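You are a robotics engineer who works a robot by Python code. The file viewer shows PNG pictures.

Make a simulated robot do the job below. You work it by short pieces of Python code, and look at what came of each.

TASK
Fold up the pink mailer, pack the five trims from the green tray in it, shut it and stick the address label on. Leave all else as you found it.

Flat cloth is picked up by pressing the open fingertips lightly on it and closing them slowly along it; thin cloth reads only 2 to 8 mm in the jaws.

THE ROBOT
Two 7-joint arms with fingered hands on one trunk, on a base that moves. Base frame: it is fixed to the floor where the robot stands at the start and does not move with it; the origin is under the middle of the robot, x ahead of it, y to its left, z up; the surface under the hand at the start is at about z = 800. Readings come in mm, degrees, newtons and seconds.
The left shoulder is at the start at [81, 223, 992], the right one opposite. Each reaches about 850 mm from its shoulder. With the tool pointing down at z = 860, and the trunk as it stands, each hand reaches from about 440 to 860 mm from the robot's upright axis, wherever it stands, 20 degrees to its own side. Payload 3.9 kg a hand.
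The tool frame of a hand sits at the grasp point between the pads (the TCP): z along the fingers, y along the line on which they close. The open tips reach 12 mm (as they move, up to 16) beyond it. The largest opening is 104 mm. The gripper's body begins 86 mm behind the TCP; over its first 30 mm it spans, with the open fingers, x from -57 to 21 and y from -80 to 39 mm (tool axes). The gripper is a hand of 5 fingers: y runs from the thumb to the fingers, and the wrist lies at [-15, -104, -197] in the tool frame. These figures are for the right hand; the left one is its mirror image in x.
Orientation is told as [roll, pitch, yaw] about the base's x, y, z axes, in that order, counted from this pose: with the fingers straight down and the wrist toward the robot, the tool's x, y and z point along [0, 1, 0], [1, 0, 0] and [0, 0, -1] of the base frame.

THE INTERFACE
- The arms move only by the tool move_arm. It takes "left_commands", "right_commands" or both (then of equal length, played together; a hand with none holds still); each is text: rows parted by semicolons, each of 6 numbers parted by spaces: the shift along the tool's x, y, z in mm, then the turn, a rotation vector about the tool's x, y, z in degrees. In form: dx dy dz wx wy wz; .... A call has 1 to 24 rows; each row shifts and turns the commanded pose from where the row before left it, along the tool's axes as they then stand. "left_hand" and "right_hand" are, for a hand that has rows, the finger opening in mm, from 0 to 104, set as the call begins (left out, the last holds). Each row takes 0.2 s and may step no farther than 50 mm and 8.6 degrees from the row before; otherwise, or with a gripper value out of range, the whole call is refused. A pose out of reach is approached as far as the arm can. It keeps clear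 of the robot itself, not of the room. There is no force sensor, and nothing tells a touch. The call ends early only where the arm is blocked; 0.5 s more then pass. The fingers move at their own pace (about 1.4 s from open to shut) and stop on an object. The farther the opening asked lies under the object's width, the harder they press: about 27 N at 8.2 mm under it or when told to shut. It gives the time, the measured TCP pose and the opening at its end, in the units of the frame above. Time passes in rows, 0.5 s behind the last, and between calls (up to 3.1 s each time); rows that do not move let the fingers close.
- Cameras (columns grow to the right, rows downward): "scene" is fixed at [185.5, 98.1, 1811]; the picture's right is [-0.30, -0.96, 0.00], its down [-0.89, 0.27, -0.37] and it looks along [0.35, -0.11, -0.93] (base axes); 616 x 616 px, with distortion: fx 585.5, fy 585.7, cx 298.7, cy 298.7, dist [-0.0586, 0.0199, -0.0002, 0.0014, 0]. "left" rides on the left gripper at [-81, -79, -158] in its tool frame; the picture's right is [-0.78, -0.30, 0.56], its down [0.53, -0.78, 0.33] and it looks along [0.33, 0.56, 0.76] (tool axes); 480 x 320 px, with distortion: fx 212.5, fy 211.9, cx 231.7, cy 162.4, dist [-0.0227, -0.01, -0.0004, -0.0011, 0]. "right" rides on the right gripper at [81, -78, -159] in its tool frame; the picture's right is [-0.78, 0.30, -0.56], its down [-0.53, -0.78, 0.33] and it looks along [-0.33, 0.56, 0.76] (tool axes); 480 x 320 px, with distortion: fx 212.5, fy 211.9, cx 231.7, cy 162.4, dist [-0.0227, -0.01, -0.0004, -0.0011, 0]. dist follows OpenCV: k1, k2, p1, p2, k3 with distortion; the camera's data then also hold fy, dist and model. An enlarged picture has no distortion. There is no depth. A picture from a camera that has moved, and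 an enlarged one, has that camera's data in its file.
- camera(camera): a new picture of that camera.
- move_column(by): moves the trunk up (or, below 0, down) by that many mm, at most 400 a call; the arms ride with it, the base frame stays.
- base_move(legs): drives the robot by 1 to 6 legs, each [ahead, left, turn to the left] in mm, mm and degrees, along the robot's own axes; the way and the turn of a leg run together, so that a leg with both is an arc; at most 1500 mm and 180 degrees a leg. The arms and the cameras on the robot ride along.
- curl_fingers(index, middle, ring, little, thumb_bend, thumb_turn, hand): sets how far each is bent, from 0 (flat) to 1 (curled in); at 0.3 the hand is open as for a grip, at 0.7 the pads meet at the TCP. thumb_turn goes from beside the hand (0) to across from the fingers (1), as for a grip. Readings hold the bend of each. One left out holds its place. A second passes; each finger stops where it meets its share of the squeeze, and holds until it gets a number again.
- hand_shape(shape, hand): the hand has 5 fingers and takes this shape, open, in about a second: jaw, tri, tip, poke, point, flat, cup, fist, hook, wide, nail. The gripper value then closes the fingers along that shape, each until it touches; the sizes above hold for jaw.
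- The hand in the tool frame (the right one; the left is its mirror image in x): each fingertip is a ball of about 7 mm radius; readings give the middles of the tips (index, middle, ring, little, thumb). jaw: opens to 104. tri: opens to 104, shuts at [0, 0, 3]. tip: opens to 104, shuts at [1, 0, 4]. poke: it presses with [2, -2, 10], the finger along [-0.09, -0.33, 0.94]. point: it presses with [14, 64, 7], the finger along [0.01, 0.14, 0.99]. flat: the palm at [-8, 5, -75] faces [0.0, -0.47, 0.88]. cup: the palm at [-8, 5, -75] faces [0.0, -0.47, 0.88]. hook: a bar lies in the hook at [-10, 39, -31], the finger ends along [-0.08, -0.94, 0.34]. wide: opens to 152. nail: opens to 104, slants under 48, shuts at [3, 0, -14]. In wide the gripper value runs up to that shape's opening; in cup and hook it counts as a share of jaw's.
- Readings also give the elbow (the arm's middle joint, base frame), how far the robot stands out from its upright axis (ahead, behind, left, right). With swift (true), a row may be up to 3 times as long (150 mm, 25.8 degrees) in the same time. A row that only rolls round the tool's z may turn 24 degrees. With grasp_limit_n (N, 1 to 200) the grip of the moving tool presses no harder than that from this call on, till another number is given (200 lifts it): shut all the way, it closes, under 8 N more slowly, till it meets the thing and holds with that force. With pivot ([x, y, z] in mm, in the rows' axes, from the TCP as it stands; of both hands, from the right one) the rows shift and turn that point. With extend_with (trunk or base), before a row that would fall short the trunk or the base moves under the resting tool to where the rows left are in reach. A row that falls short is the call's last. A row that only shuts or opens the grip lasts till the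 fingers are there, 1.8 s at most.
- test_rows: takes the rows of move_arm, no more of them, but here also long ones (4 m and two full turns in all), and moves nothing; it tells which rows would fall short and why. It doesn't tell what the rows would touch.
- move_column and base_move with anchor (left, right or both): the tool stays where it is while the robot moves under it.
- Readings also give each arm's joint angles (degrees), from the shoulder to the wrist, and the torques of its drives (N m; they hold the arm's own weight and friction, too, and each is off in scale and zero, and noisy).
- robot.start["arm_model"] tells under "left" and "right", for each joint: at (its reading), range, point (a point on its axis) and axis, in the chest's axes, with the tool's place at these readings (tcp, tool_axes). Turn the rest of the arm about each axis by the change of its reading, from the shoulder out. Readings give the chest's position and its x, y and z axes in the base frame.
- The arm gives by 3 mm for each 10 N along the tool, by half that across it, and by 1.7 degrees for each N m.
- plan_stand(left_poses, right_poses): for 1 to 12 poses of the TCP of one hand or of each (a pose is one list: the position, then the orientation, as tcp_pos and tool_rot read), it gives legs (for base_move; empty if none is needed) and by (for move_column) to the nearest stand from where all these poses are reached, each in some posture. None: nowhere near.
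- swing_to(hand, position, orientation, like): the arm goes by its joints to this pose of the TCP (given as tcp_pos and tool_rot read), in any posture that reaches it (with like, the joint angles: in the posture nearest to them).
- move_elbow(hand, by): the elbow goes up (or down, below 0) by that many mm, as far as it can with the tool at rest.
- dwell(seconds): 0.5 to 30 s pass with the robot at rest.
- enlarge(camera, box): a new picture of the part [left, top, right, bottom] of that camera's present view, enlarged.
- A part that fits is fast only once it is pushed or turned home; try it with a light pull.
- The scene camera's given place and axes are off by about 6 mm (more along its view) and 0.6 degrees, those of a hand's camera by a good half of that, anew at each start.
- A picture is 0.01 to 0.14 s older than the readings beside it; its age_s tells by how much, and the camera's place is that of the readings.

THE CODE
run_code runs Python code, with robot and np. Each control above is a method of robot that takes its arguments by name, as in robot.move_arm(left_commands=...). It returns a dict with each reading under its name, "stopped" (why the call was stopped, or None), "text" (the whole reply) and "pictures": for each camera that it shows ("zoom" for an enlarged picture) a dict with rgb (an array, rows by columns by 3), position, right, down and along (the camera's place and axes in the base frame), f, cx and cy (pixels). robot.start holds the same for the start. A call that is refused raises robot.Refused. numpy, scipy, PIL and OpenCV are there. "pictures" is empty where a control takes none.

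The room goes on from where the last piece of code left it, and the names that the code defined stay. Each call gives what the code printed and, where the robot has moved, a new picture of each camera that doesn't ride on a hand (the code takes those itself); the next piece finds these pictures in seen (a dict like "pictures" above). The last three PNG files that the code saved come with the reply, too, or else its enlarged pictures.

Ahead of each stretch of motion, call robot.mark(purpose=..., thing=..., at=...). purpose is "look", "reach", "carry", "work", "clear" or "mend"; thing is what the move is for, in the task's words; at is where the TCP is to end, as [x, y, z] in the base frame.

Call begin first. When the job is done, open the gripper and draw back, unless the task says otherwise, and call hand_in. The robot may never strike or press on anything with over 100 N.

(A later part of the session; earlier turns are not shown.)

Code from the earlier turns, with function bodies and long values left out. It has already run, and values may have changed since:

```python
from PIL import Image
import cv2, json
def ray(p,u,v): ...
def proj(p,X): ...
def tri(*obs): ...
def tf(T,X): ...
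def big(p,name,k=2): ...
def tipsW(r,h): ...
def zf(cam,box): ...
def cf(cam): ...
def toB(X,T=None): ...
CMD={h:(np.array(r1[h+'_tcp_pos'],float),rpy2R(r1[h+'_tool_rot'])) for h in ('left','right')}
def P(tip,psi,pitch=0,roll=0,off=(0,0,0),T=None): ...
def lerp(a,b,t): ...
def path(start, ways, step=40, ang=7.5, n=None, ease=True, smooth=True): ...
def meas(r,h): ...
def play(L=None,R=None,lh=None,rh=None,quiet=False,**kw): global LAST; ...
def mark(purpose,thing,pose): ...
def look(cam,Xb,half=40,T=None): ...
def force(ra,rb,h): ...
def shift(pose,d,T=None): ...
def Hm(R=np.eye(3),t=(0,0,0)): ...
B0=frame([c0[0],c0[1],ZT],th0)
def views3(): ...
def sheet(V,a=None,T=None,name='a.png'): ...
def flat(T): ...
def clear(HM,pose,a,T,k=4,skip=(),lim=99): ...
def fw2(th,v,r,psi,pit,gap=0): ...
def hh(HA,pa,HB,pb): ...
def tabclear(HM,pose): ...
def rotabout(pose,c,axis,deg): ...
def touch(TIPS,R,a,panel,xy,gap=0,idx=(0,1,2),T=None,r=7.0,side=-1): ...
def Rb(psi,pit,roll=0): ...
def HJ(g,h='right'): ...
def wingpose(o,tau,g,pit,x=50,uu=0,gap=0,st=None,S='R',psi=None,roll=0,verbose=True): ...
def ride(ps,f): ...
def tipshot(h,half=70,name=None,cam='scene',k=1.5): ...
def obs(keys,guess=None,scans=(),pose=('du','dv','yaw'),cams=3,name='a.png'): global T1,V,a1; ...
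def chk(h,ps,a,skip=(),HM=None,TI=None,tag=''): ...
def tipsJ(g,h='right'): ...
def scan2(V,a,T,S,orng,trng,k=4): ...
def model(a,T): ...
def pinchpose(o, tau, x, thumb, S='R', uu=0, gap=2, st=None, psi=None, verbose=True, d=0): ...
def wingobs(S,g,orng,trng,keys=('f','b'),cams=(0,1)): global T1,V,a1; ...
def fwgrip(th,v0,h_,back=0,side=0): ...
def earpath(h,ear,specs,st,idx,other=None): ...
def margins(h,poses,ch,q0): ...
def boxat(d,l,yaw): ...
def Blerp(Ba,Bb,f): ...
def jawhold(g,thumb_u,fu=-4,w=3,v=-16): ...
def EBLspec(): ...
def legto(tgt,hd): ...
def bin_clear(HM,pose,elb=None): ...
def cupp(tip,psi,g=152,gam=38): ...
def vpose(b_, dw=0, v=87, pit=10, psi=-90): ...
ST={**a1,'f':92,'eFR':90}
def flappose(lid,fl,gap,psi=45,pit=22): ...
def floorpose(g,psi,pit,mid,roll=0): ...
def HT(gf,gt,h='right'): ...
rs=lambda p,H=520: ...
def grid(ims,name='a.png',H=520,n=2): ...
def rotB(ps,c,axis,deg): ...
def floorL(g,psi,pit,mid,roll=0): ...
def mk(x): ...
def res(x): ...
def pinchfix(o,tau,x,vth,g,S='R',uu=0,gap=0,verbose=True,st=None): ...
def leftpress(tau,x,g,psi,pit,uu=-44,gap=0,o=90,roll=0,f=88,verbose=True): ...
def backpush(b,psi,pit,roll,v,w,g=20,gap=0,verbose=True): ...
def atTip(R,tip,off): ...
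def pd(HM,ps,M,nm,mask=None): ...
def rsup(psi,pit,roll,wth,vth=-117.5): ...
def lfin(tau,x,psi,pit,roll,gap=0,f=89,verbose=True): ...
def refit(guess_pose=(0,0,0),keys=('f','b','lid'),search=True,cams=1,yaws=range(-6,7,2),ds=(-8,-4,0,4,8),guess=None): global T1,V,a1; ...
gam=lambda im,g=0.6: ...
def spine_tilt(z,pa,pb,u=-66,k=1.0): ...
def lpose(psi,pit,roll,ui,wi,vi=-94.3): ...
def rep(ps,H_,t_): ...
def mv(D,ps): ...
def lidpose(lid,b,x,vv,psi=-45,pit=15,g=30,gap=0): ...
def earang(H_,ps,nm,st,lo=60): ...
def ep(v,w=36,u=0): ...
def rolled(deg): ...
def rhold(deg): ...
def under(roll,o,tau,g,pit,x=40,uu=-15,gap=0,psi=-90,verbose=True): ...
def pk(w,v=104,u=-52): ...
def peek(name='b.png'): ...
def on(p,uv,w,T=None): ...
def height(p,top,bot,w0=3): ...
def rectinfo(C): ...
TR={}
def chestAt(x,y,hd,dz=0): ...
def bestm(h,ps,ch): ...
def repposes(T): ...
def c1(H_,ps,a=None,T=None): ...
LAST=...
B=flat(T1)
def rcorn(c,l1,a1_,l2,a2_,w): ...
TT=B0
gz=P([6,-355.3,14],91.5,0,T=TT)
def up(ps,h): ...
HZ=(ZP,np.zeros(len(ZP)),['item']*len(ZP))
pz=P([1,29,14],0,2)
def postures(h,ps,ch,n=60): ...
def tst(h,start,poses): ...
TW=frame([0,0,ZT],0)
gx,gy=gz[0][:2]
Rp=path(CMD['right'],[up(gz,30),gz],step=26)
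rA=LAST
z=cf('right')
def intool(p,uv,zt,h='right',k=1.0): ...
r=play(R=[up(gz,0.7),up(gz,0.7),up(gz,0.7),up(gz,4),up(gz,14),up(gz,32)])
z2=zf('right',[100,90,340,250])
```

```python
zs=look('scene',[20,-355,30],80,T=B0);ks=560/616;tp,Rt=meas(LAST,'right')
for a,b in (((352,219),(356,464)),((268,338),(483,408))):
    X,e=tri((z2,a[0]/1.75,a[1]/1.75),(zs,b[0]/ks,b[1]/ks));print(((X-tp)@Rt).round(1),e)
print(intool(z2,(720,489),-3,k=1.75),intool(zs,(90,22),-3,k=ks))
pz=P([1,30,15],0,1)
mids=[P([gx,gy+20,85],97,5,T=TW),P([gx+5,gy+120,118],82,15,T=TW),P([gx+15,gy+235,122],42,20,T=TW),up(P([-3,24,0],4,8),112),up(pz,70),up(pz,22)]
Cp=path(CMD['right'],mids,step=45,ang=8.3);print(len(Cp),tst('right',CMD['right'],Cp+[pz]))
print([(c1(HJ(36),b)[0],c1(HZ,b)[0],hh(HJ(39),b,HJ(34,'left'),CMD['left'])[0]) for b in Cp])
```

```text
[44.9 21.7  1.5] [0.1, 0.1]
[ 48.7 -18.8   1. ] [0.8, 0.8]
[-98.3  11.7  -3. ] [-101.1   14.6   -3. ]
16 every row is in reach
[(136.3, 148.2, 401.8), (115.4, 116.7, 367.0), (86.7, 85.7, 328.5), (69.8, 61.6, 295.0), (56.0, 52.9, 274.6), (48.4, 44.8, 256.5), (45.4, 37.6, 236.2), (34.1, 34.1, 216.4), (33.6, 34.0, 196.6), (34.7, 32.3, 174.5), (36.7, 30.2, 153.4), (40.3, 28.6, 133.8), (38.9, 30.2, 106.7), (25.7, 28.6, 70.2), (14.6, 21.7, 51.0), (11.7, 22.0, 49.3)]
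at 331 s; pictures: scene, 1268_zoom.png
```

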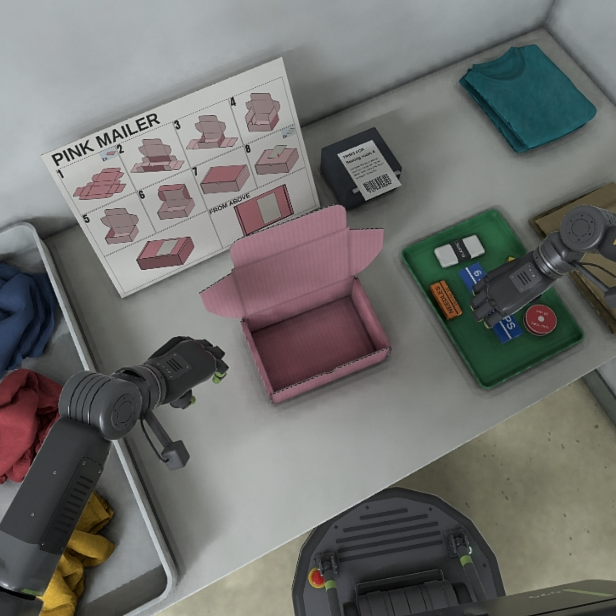

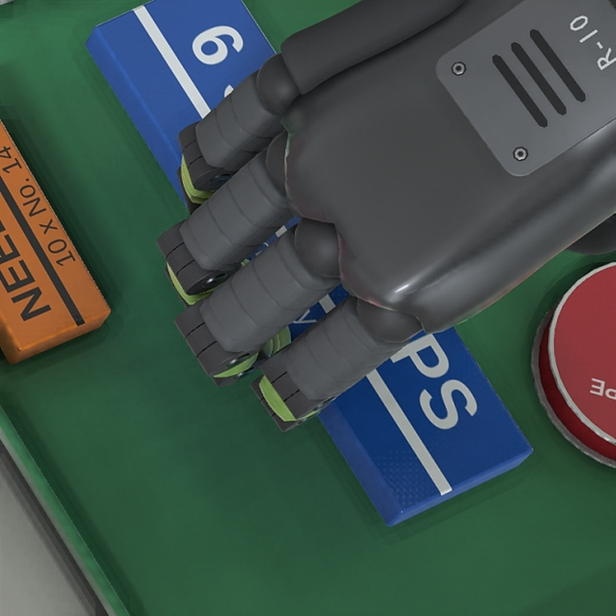

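```python
pz=P([3,28,15],3.4,1)
mids=mids[:3]+[up(P([-2,22,0],6,8),112),up(pz,70),up(pz,16)]
Cp=path(CMD['right'],mids,step=45,ang=8.3)
mark('carry','pack of skirt zips',pz)
r=play(R=Cp);rA=r
V=views3();sheet(V,ST,B@Hm(t=(0,0,2.2)))
```

```text
t 334.2 stopped None
  right tcpB [ 2.6 25.1 31.7] err [-0.4 -2.9  0.7] [ 0. -0.  0.] gap 29.4 idx [25.  31.3 27.7] mid [25.3 15.5 28. ] thb [-23.4  23.4  28.5] 
    q [82.7, -7.1, -110.2, 74.6, 45.2, -60.0, 85.9] tq [17.97, -1.19, 6.4, 0.28, -0.75, 0.18, 0.07]
at 334 s; pictures: scene, a.png
```

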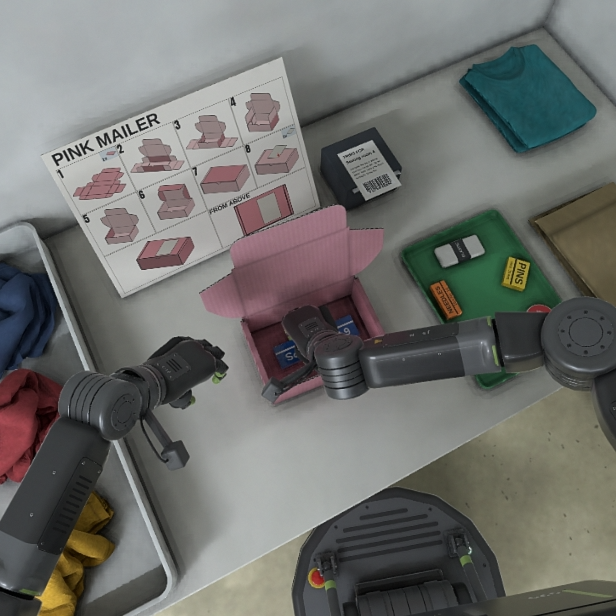

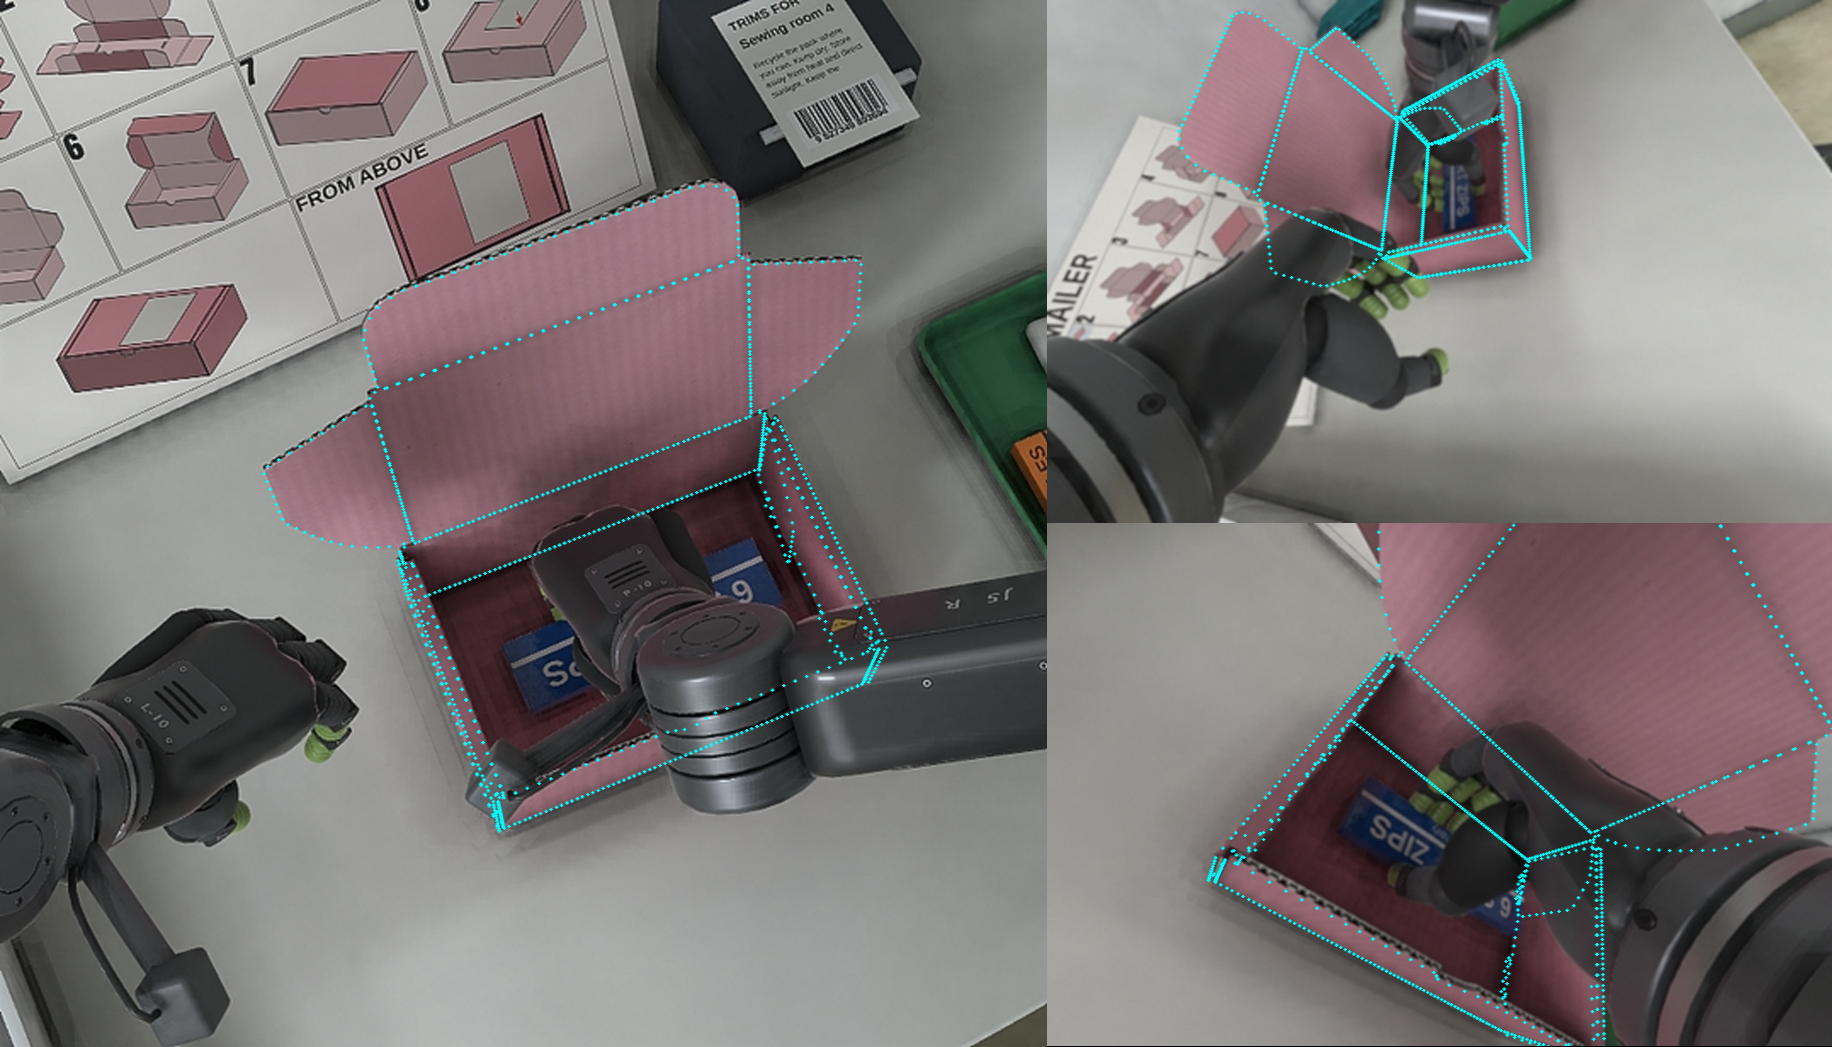

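```python
zz=look('left',[20,20,40],70);big({'rgb':gam(zz['rgb'])},'b.png',2)
pz=P([3,30,14],3.4,1)
mark('carry','pack of skirt zips',pz)
r=play(R=[up(pz,6),pz],quiet=True);print(force(rA,r,'right'))
ge=P([155.3,-381,14],-6,0,T=TT)
r=play(R=[pz,pz],rh=50,quiet=True)
Wp=[up(pz,40),up(shift(pz,[-8,-10,0]),85),P([-15,-130,105],4,0),up(ge,85),up(ge,45)]
Cp=path(pz,Wp,step=48,ang=8);print(len(Cp),tst('right',CMD['right'],Cp+[ge]),[c1(HJ(54),b)[0] for b in Cp])
print(r['right_finger_gap'])
```

```text
[ 0.6 -0.2  1.7]
11 every row is in reach [6.9, 21.9, 29.1, 26.4, 24.1, 20.8, 38.2, 79.3, 120.4, 132.0, 124.2]
52.1
at 337 s; pictures: scene, b.png
```

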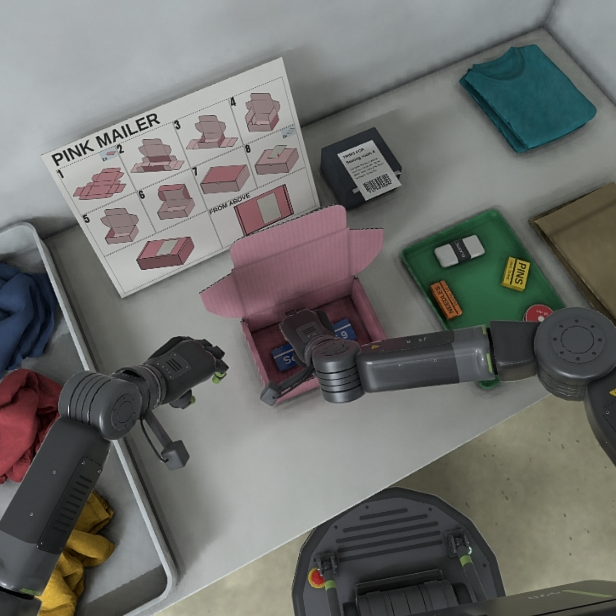

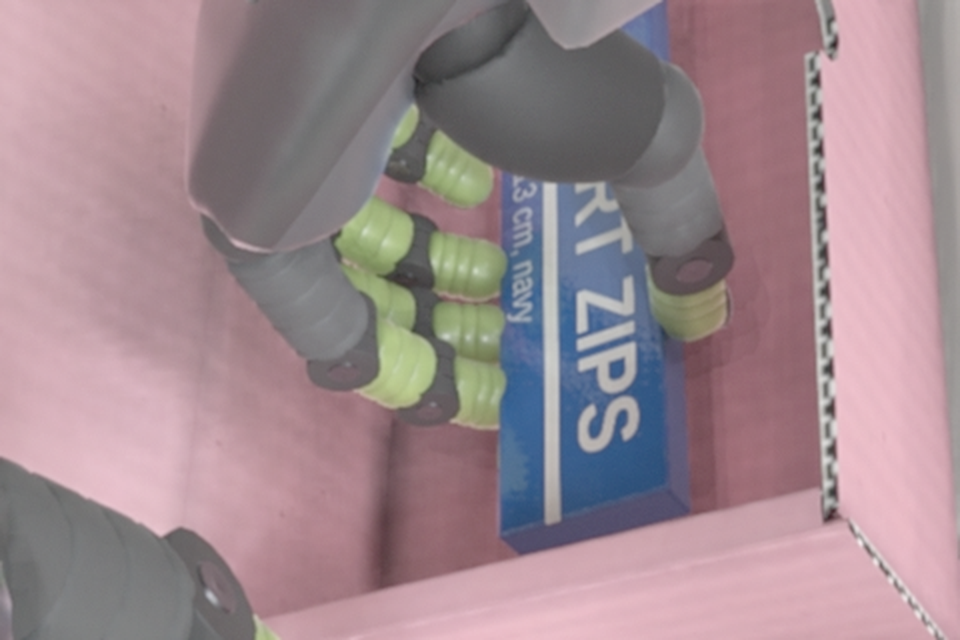

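```python
ge=P([150,-381,14],-6,0,T=TT)
Wp=[up(pz,40),up(shift(pz,[-8,-10,0]),85),P([-15,-130,108],4,0),up(ge,85),up(ge,50)]
Cp=path(pz,Wp,step=48,ang=8)
ZE=zf('scene',[405,200,505,300])
mark('reach','hank of elastic',ge)
r=play(R=Cp,rh=56);rA=r
zr=look('right',[165,-381,10],70,T=B0);ims=[]
for q in (ZE,zr):
    im=gam(q['rgb']).copy();k=616/im.shape[0];im=cv2.resize(im,None,fx=k,fy=k,interpolation=cv2.INTER_CUBIC)
    for u,w,c in ((202,18,(0,255,255)),(195,5,(255,255,0)),(190,5,(255,0,0))):
        for uv in proj(q,tf(B0,[[u,v,w] for v in range(-440,-300,10)])): cv2.circle(im,tuple(int(x) for x in (uv+0.5)*k),2,c,-1)
    for uv in proj(q,tf(B0,rcorn(*TR['elastic'],13.2))): cv2.circle(im,tuple(int(x) for x in (uv+0.5)*k),3,(255,0,255),-1)
    ims.append(im)
grid(ims,'a.png',H=616)
```

```text
t 339.5 stopped None
  right tcpB [  69.3 -336.9   61.2] err [ 5.9 -6.  -2.8] [-0.   0.1  0.3] gap 55.5 idx [ 104.6 -331.4   57.4] mid [ 104.4 -348.9   57.5] thb [  32.2 -336.1   58. ] 
    q [77.5, 34.0, -90.5, 73.6, 57.7, -47.8, 40.3] tq [19.37, 0.07, 6.83, 1.08, -0.3, 0.78, -0.02]
at 339 s; pictures: scene, a.png
```

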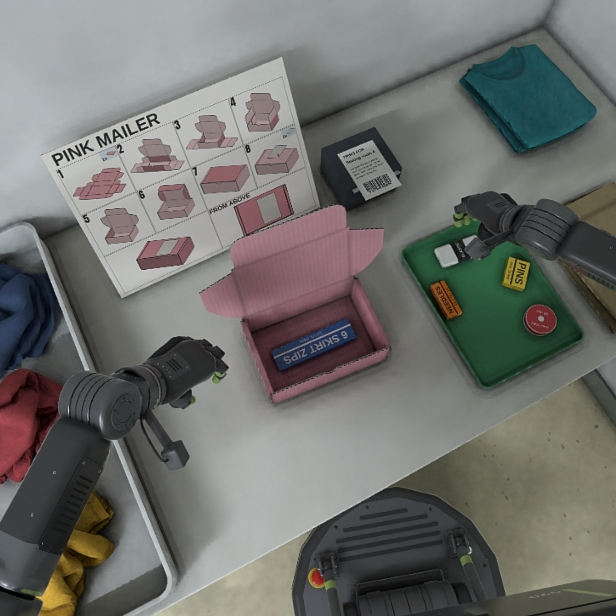

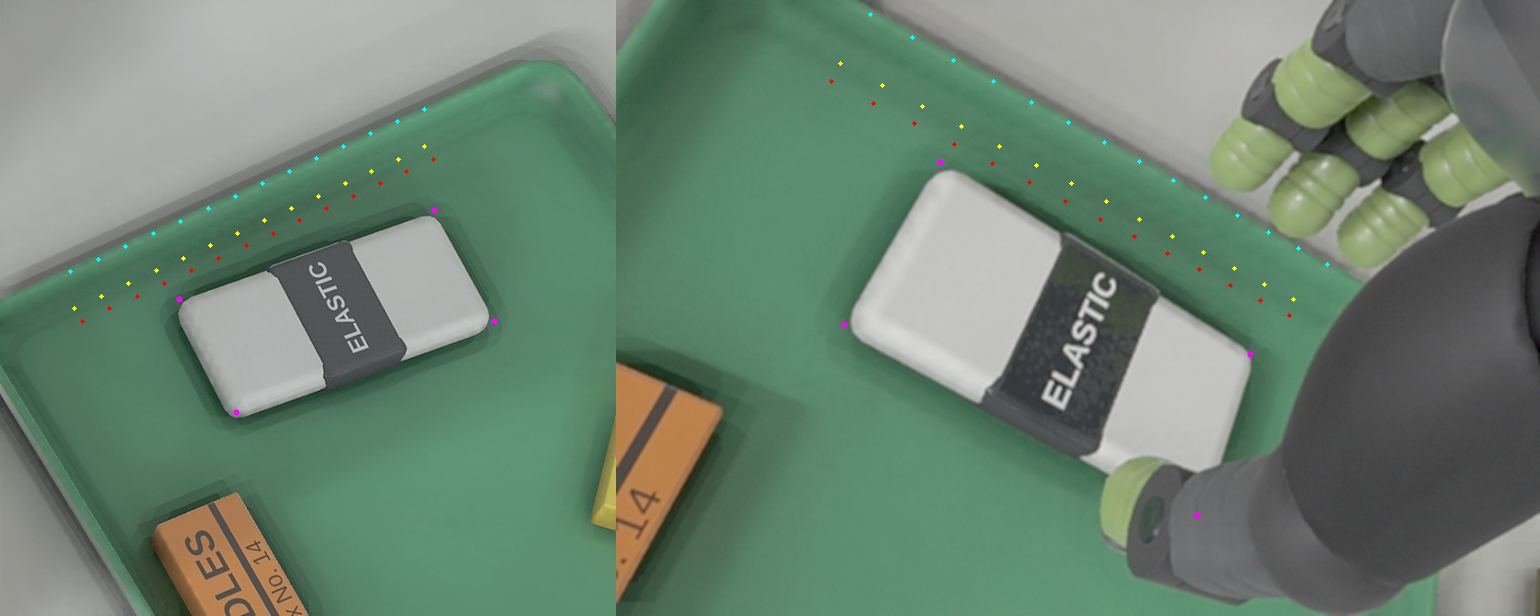

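```python
def fixcmd(h,f=0.8):
    m=meas(LAST,h);CMD[h]=(CMD[h][0]+f*(m[0]-CMD[h][0]),lerp(CMD[h],m,0.5)[1])
fixcmd('right')
g1=P([152.5,-377,19.5],-6,0,T=TT);ge=P([147,-376.5,14.3],-6,0,T=TT)
mark('reach','hank of elastic',ge)
r=play(R=path(CMD['right'],[g1],step=20));print(force(rA,r,'right'),toB(tipsW(r,'right'),B0))
zr=look('right',[165,-381,10],60,T=B0);big({'rgb':gam(zr['rgb'])},'a.png',2)
```

```text
t 341.4 stopped None
  right tcpB [  62.8 -322.8   20.8] err [-2.9  3.9  1.3] [-0.2 -0.4 -0.2] gap 55.5 idx [  98.1 -317.7   17.3] mid [  97.8 -335.2   17.5] thb [  25.7 -321.8   17.2] 
    q [73.3, 32.3, -90.8, 72.8, 51.8, -45.4, 44.8] tq [19.96, 0.98, 6.78, 1.74, -0.34, 0.63, -0.02]
[ 2.5  0.4 -2.5] [[ 185.5 -370.4   17.3]
 [ 183.9 -387.8   17.5]
 [ 182.  -404.8   20.9]
 [ 182.3 -419.8   33.5]
 [ 113.  -369.2   17.2]]
at 341 s; pictures: scene, a.png
```

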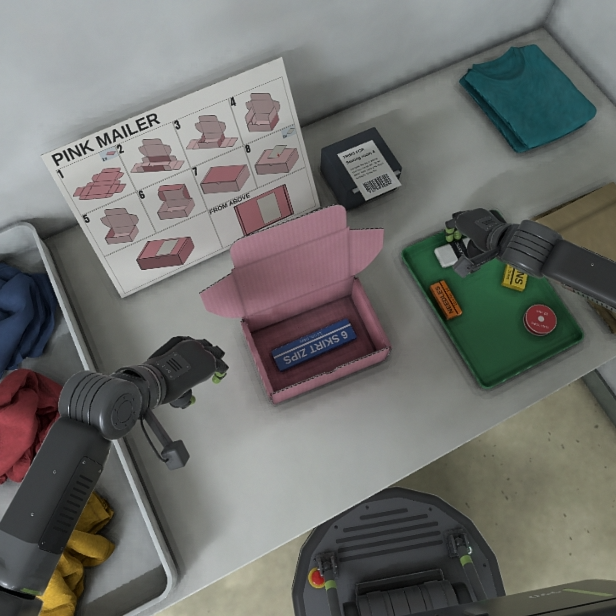

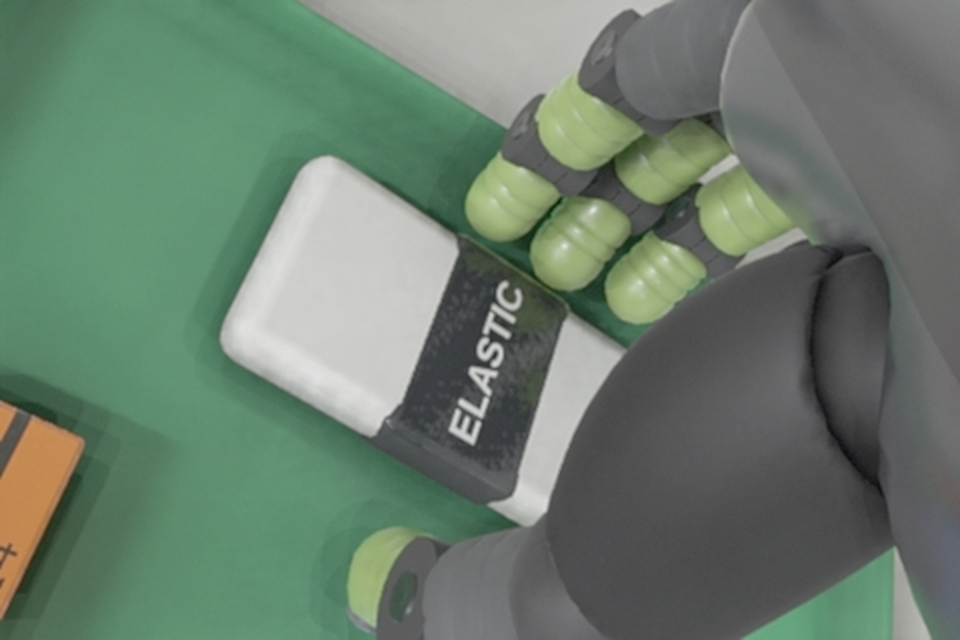

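```python
ge=shift(g1,[-1.5,-1,-5.8],TT)
r=play(R=[ge],quiet=True);print(force(rA,r,'right'),toB(tipsW(r,'right'),B0)[[0,1,4]])
r=play(R=[ge]*6,rh=0);print(force(rA,r,'right'),r['right_fingertips'])
pe=P([1,38,26],0,1)
mark('carry','hank of elastic',pe)
if r['right_finger_gap']<44: r=play(R=[up(ge,3),up(shift(ge,[-3,0,0],TT),14),up(shift(ge,[-10,6,0],TT),38)])
z2=zf('right',[130,100,340,240]);grid([gam(z2['rgb']),look('scene',[150,-375,40],80,T=B0)['rgb']],'a.png',H=560)
```

```text
[ 0.8  0.6 -0.6] [[ 185.2 -373.7   11.7]
 [ 183.6 -391.1   11.9]
 [ 112.7 -372.5   11.6]]
t 343.8 stopped None
  right tcpB [  62.5 -326.1   15.2] err [-1.8  1.7  1.5] [-0.3 -0.4 -0.2] gap 34.8 idx [  87.  -321.1   11.3] mid [  86.  -338.3   11.7] thb [  35.6 -323.8   11.9] 
    q [72.7, 32.4, -90.9, 72.4, 51.4, -44.8, 44.8] tq [19.23, 0.69, 6.51, 1.57, -0.32, 0.55, 0.03]
[ 2.   0.3 -1.1] [[5.9, 24.3, 4.0], [-11.3, 23.9, 3.7], [-27.9, 23.0, 0.5], [-42.6, 21.2, -11.6], [1.4, -27.0, 3.1]]
t 345.0 stopped None
  right tcpB [  52.1 -317.7   54.5] err [-1.7  4.9  2.8] [-0.3 -0.4 -0.2] gap 34.8 idx [  76.6 -312.6   50.6] mid [  75.6 -329.8   51. ] thb [  25.2 -315.3   51.2] 
    q [76.3, 35.0, -90.9, 79.6, 52.0, -49.6, 47.4] tq [19.7, 0.06, 7.17, 1.16, -0.38, 0.65, -0.03]
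at 345 s; pictures: scene, a.png
```

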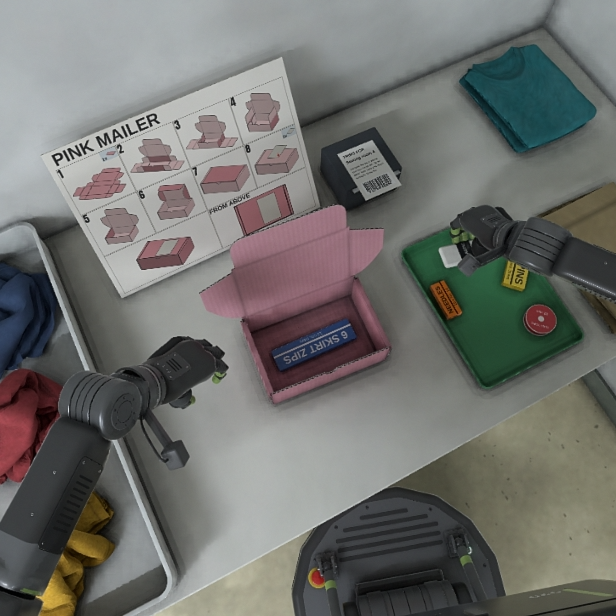

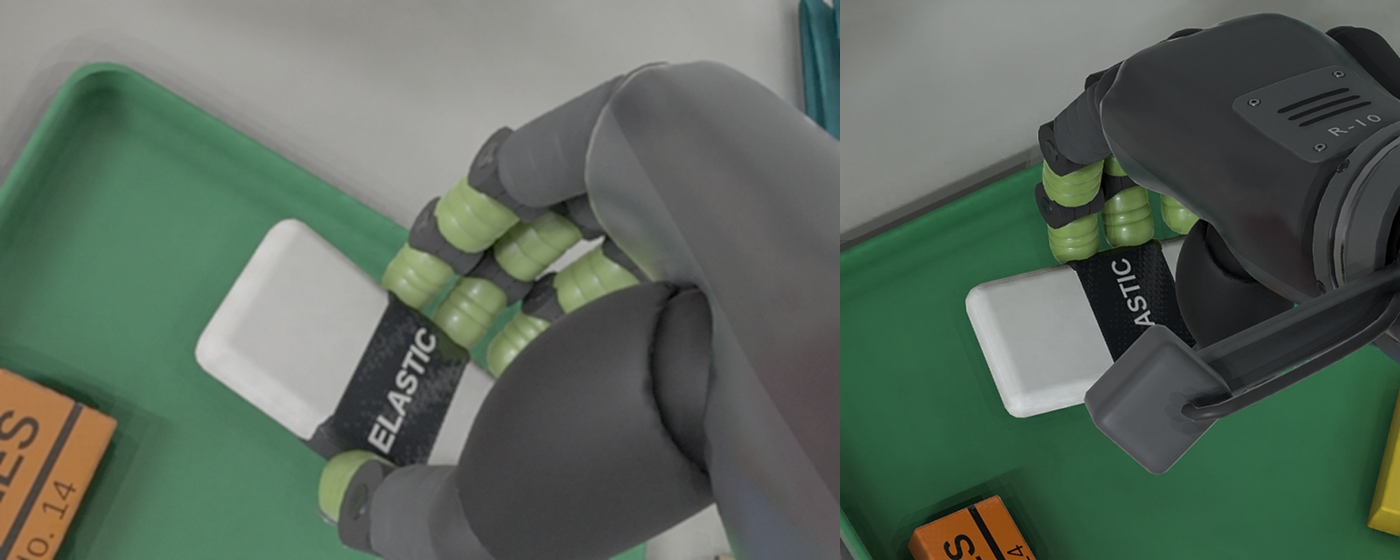

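```python
zb=look('scene',[0,0,13],110);big(zb,'a.png',2)
hsv=cv2.cvtColor(zb['rgb'],cv2.COLOR_RGB2HSV);m=((hsv[...,0]>100)&(hsv[...,0]<125)&(hsv[...,1]>90)).astype(np.uint8);m=cv2.morphologyEx(m,cv2.MORPH_CLOSE,np.ones((15,15)))
cn=max(cv2.findContours(m,cv2.RETR_EXTERNAL,cv2.CHAIN_APPROX_NONE)[0],key=len)[::4,0];Pz=np.array([on(zb,q,9,B) for q in cn],np.float32);print(cv2.minAreaRect(Pz))
print([intool(z2,q,1,k=1.75) for q in ((285,215),(190,355))])
```

```text
((0.8587017059326172, -0.7963790893554688), (42.19762420654297, 149.93118286132812), 2.351222276687622)
[array([40.3, 21. ,  1. ]), array([ 44.8, -19.9,   1. ])]
at 345 s; pictures: a.png
```

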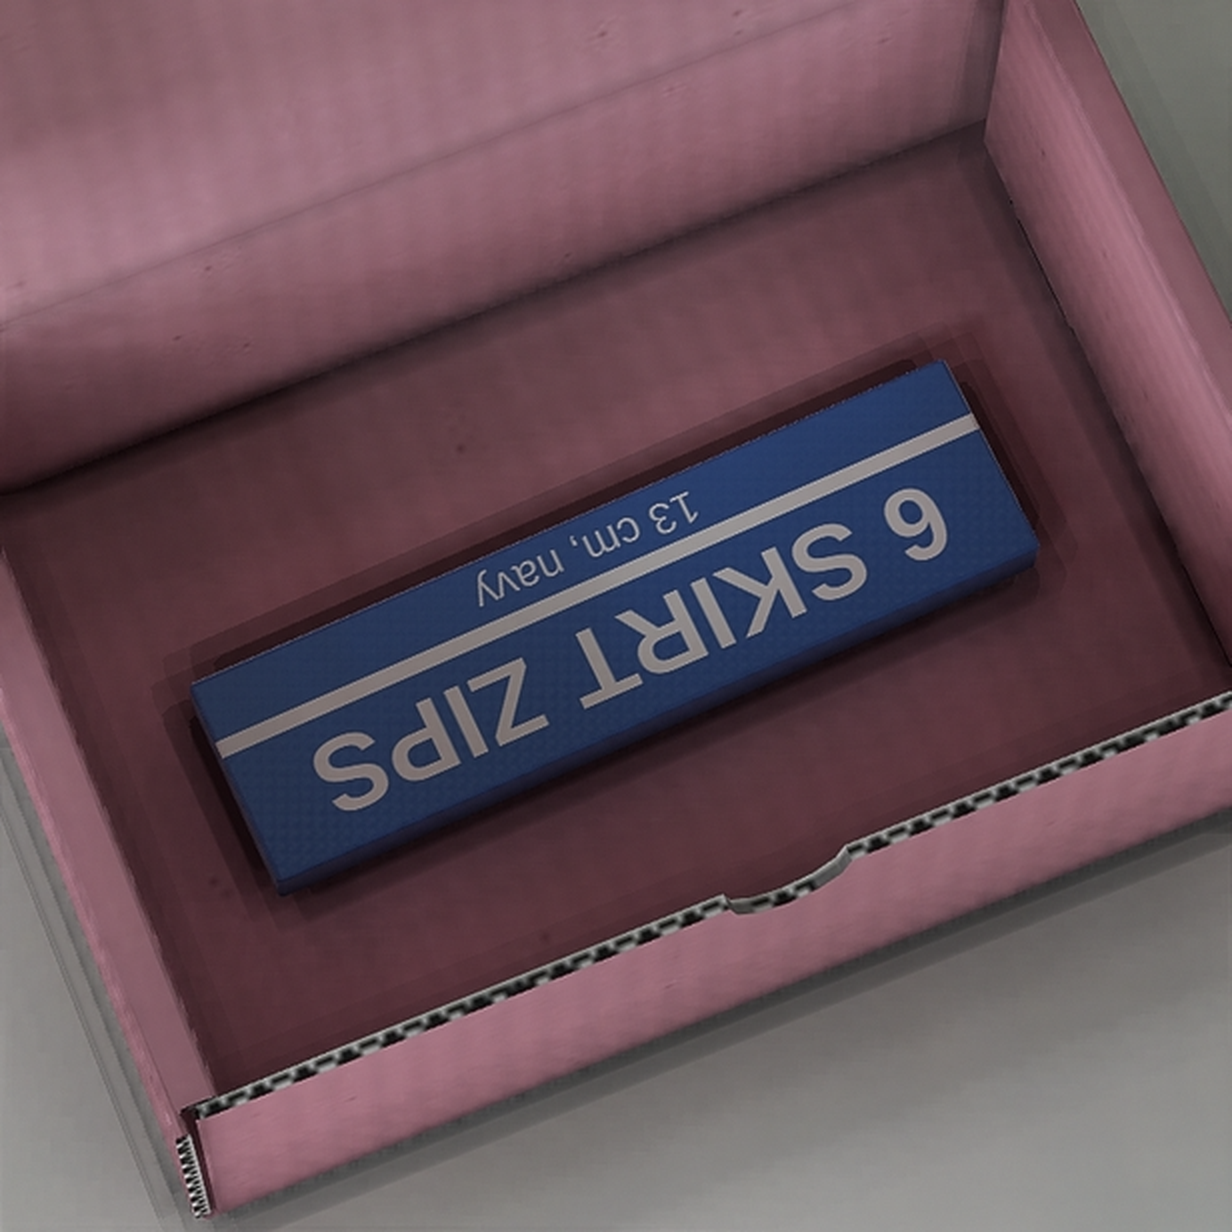

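```python
CMD['right']=shift(CMD['right'],[-2.8,2.8,2.2])
pe=P([1,33,26],5,1)
Wp=[up(shift(ge,[-25,40,0],TT),85),P([-12,-120,112],4,0),P([-6,20,108],5,1),up(pe,50),up(pe,10)]
Cp=path(CMD['right'],Wp,step=48,ang=8);print(len(Cp),tst('right',CMD['right'],Cp+[pe]),[c1(HJ(40),b)[0] for b in Cp])
mark('carry','hank of elastic',pe)
r=play(R=Cp);rA=r
zz=look('left',[0,20,25],60);z2=look('right',[0,40,20],70);grid([gam(zz['rgb']),gam(z2['rgb'])],'a.png',H=560)
```

```text
11 every row is in reach [130.6, 100.9, 60.8, 29.8, 23.2, 30.8, 34.7, 32.8, 25.9, 13.0, 10.0]
t 347.6 stopped None
  right tcpB [ 2.4 33.7 35.4] err [ 1.4  0.7 -0.6] [-0.1 -0.   0. ] gap 34.5 idx [26.2 41.7 31.8] mid [27.2 24.5 32.1] thb [-24.4  31.2  32.2] 
    q [70.6, -5.3, -93.1, 74.3, 33.8, -68.7, 72.6] tq [17.24, -2.69, 6.13, 2.69, -0.86, 0.35, 0.06]
at 348 s; pictures: scene, a.png
```

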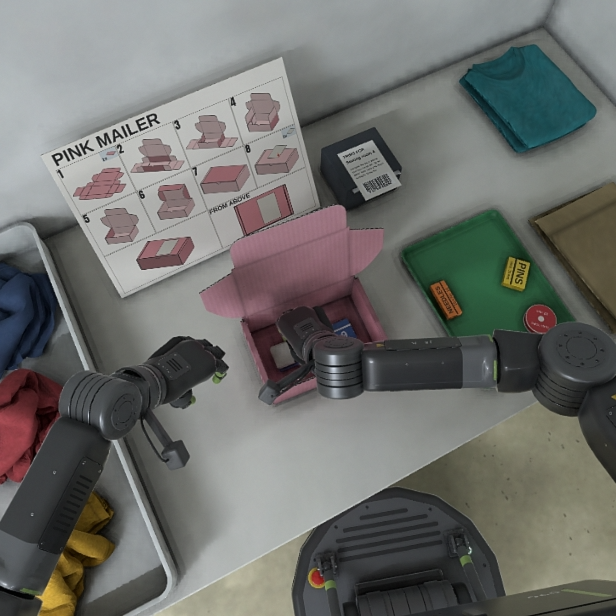

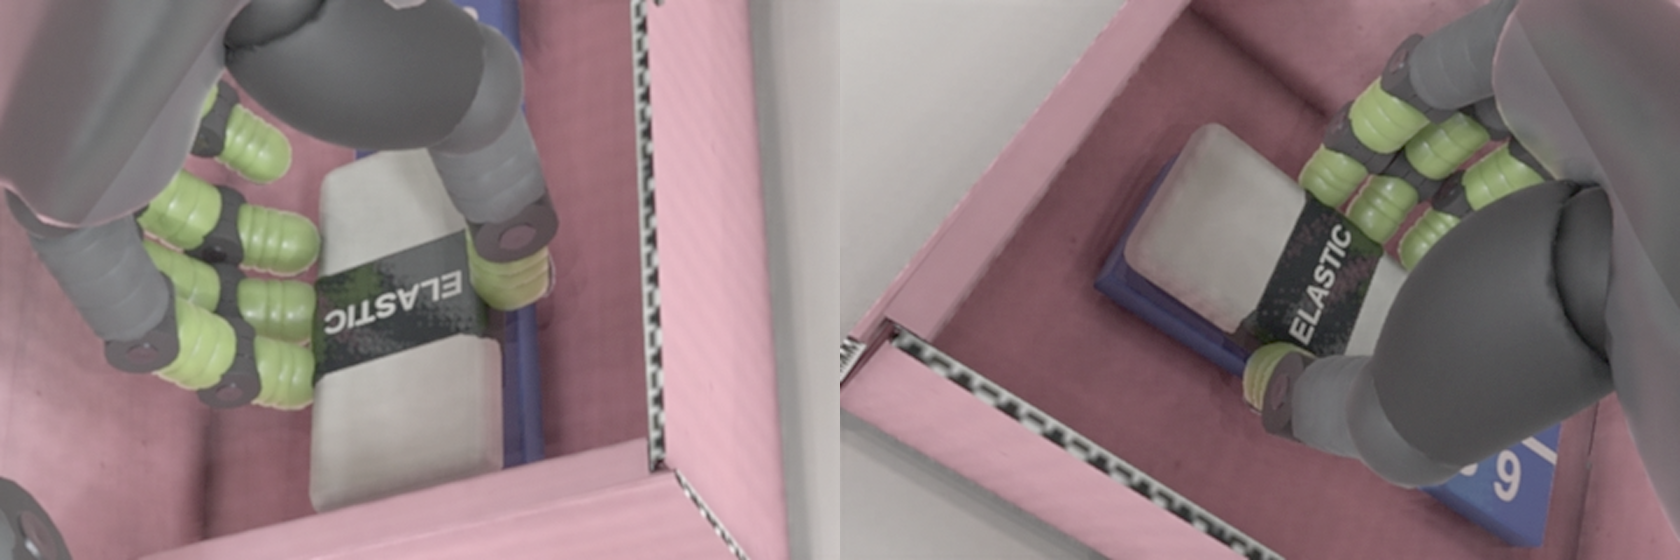

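```python
pe=P([0,33,26],4,1)
mark('carry','hank of elastic',pe)
r=play(R=[up(pe,3),pe],quiet=True);print(force(rA,r,'right'))
r=play(R=[pe,pe,pe],rh=52,quiet=True);print(r['right_finger_gap'])
cp=TR['pins'][0];gp=P([*(cp+4*np.array([-0.707,0.707])+1.5*np.array([0.707,0.707])),14],45,0,T=TT)
Wp=[up(pe,35),up(shift(pe,[-8,-10,0]),75),P([-15,-130,108],15,0),up(gp,85),up(gp,30)]
Cp=path(pe,Wp,step=48,ang=8);tx=tst('right',CMD['right'],Cp+[gp]);print(len(Cp),tx,[c1(HJ(54),b)[0] for b in Cp])
pp=P([2,-40,26],3,1);print(clear(HJ(52),pp,ST,B,4))
if tx.startswith('every'):
    mark('reach','box of pins',gp)
    r=play(R=Cp);rA=r
    zr=look('right',[*cp,12],60,T=B0);im=gam(zr['rgb']).copy();k=2;im=cv2.resize(im,None,fx=k,fy=k,interpolation=cv2.INTER_CUBIC)
    for uv in proj(zr,tf(B0,rcorn(*TR['pins'],17.7))): cv2.circle(im,tuple(int(x) for x in (uv+0.5)*k),3,(255,0,255),-1)
    Image.fromarray(im).save('a.png');print(toB(tipsW(r,'right'),B0))
```

```text
[-0.3 -1.6  4.7]
51.6
13 every row is in reach [11.9, 26.5, 31.4, 30.8, 26.9, 31.5, 43.8, 74.8, 111.1, 149.4, 188.4, 207.7, 211.2]
[(5.9, 'mid1', 'b', 'in', (57, -46)), (5.9, 'mid2', 'b', 'in', (57, -46)), (9.6, 'mid1', 'lid', 'in', (-13, -46)), (9.6, 'mid2', 'lid', 'in', (-13, -46))]
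t 352.8 stopped None
  right tcpB [ -20.  -400.2   43.8] err [-3.5 -0.3 -0.2] [ 0.1  0.  -0.2] gap 51.6 idx [  -3.3 -371.5   39.4] mid [  10.  -381.7   39.6] thb [ -42.2 -425.5   40.6] 
    q [69.2, 47.1, -79.6, 69.2, 107.3, -52.6, -52.6] tq [17.72, 2.82, 6.82, 2.03, 0.44, 0.63, 0.06]
[[  80.5 -416.7   39.4]
 [  93.  -427.9   39.6]
 [ 105.5 -440.4   43.2]
 [ 117.1 -448.2   56. ]
 [  37.7 -467.7   40.6]]
at 353 s; pictures: scene, a.png
```

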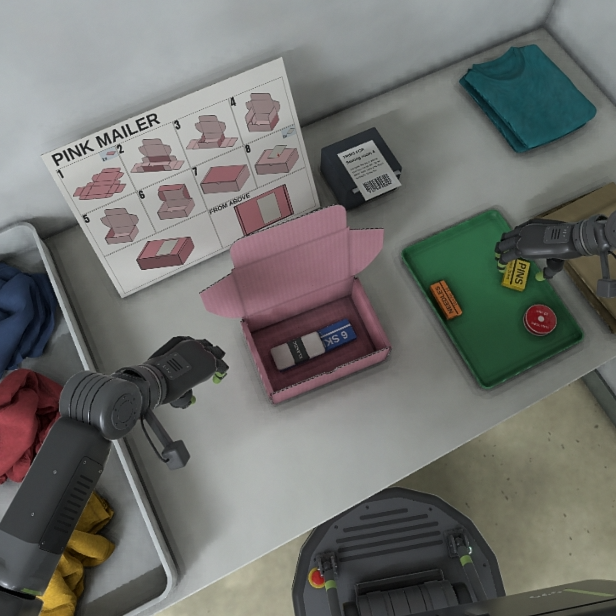

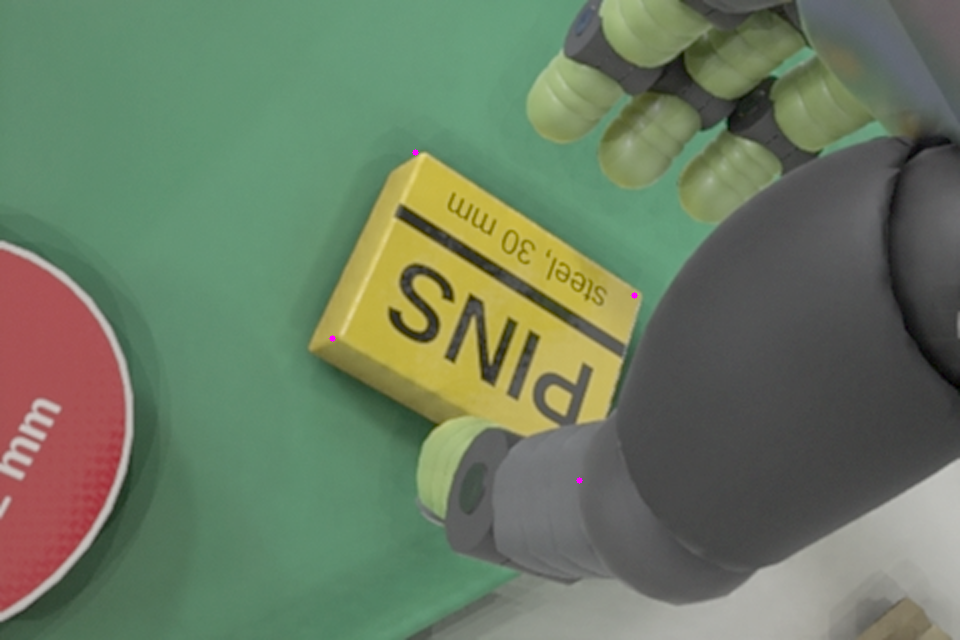

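```python
gp=shift(gp,[2.5,-0.5,0.3],TT)
mark('reach','box of pins',gp)
r=play(R=path(CMD['right'],[gp],step=18),quiet=True);print(force(rA,r,'right'),toB(tipsW(r,'right'),B0)[[0,1,4]])
r=play(R=[gp]*5,rh=0,quiet=True);print(force(rA,r,'right'),r['right_finger_gap'],r['right_fingertips'])
pp=P([1,-40,27],3,1)
mark('carry','box of pins',pp)
if r['right_finger_gap']<42: r=play(R=[up(gp,3),up(gp,14),up(shift(gp,[-2,8,0],TT),38)])
z2=zf('right',[130,100,340,240]);zb=look('scene',[0,0,13],110);grid([gam(z2['rgb']),gam(zb['rgb'])],'a.png',H=616)
```

```text
[-0.2 -1.   2.9] [[  84.3 -417.3   10.3]
 [  97.  -429.5   11. ]
 [  41.4 -468.2   11.5]]
[ 0.6 -0.7  2.6] 34.7 [[6.1, 23.7, 4.4], [-11.0, 23.4, 4.0], [-26.8, 21.9, -0.2], [-41.8, 20.9, -12.4], [1.1, -25.9, 2.5]]
t 356.9 stopped None
  right tcpB [ -18.3 -391.4   52. ] err [-1.7  1.  -0.3] [-0.1 -0.1 -0.3] gap 32.9 idx [  -6.3 -370.8   47.3] mid [   4.3 -381.8   48.4] thb [ -37.3 -410.4   49.1] 
    q [70.5, 46.9, -80.5, 70.4, 106.5, -52.5, -50.3] tq [18.32, 1.7, 7.07, 1.65, 0.54, 0.5, 0.03]
at 357 s; pictures: scene, a.png
```

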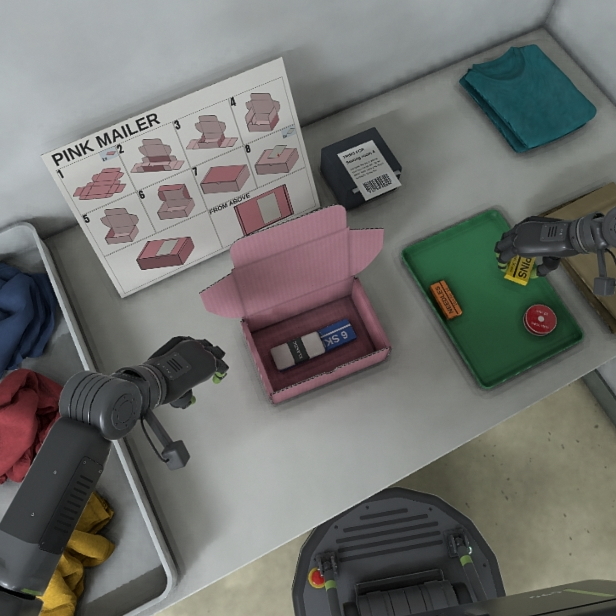

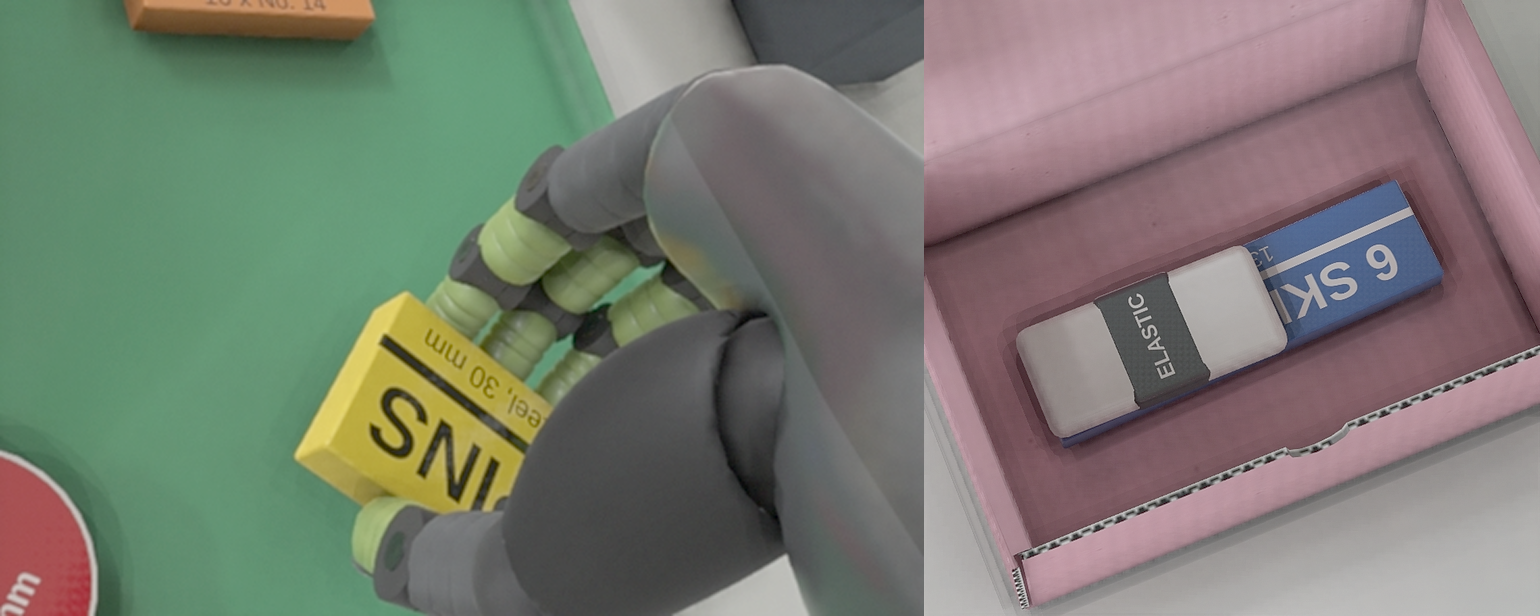

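```python
k=616/320
for zt in (-6,-2,2): print(zt,[intool(z2,q,zt,k=k).tolist() for q in ((405,291),(320,466))],[intool(z2,q,zt+14,k=k).tolist() for q in ((378,309),(294,458))])
print('elastic end',[on(zb,q,22,B).round(1) for q in ((1245-924,246),(1287-924,335))],'zips end',[on(zb,q,13,B).round(1) for q in ((1397-924,180),(1443-924,272))])
pp=P([2,-43,27],3,1)
Wp=[up(shift(gp,[-10,50,0],TT),85),P([-12,-150,114],15,0),P([-6,-52,108],5,1),up(pp,50),up(pp,12)]
Cp=path(CMD['right'],Wp,step=48,ang=8);tx=tst('right',CMD['right'],Cp+[pp]);print(len(Cp),tx,[c1(HJ(36),b)[0] for b in Cp],clear(HJ(50),pp,ST,B,8)[4:])
if tx.startswith('every'):
    mark('carry','box of pins',pp)
    r=play(R=Cp);rA=r
    zz=look('left',[0,-35,25],60);z2=look('right',[0,-35,20],70);grid([gam(zz['rgb']),gam(z2['rgb'])],'a.png',H=560)
```

```text
-6 [[18.3, 16.8, -6.0], [20.5, -25.4, -6.0]] [[17.2, 18.1, 8.0], [21.0, -21.2, 8.0]]
-2 [[16.8, 19.4, -2.0], [19.1, -23.9, -2.0]] [[15.8, 20.6, 12.0], [19.7, -19.7, 12.0]]
2 [[15.2, 22.1, 2.0], [17.6, -22.3, 2.0]] [[14.4, 23.0, 16.0], [18.4, -18.2, 16.0]]
elastic end [array([ 17.8, -12.1]), array([-18.3, -13. ])] zips end [array([ 23. , -74.5]), array([-15.4, -75.5])]
10 every row is in reach [187.0, 152.9, 114.1, 76.8, 45.4, 32.9, 30.4, 29.2, 8.3, 6.1] [(9.6, 'lit1', 'eBR', 'in', (35, 72)), (9.6, 'mid1', 'lid', 'in', (-12, -49)), (9.6, 'mid2', 'lid', 'in', (-12, -49)), (10.5, 'ring1', 'b', 'in', (61, -66))]
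t 359.3 stopped None
  right tcpB [  3.2 -41.   40.4] err [1.2 2.  1.4] [-0.1 -0.  -0.2] gap 32.0 idx [ 26.5 -35.4  36.1] mid [ 26.5 -50.1  36.9] thb [-24.1 -42.3  37.3] 
    q [72.1, 6.3, -93.2, 84.1, 34.6, -68.6, 73.2] tq [17.8, -1.78, 6.6, 2.23, -0.88, 0.38, 0.06]
at 359 s; pictures: scene, a.png
```

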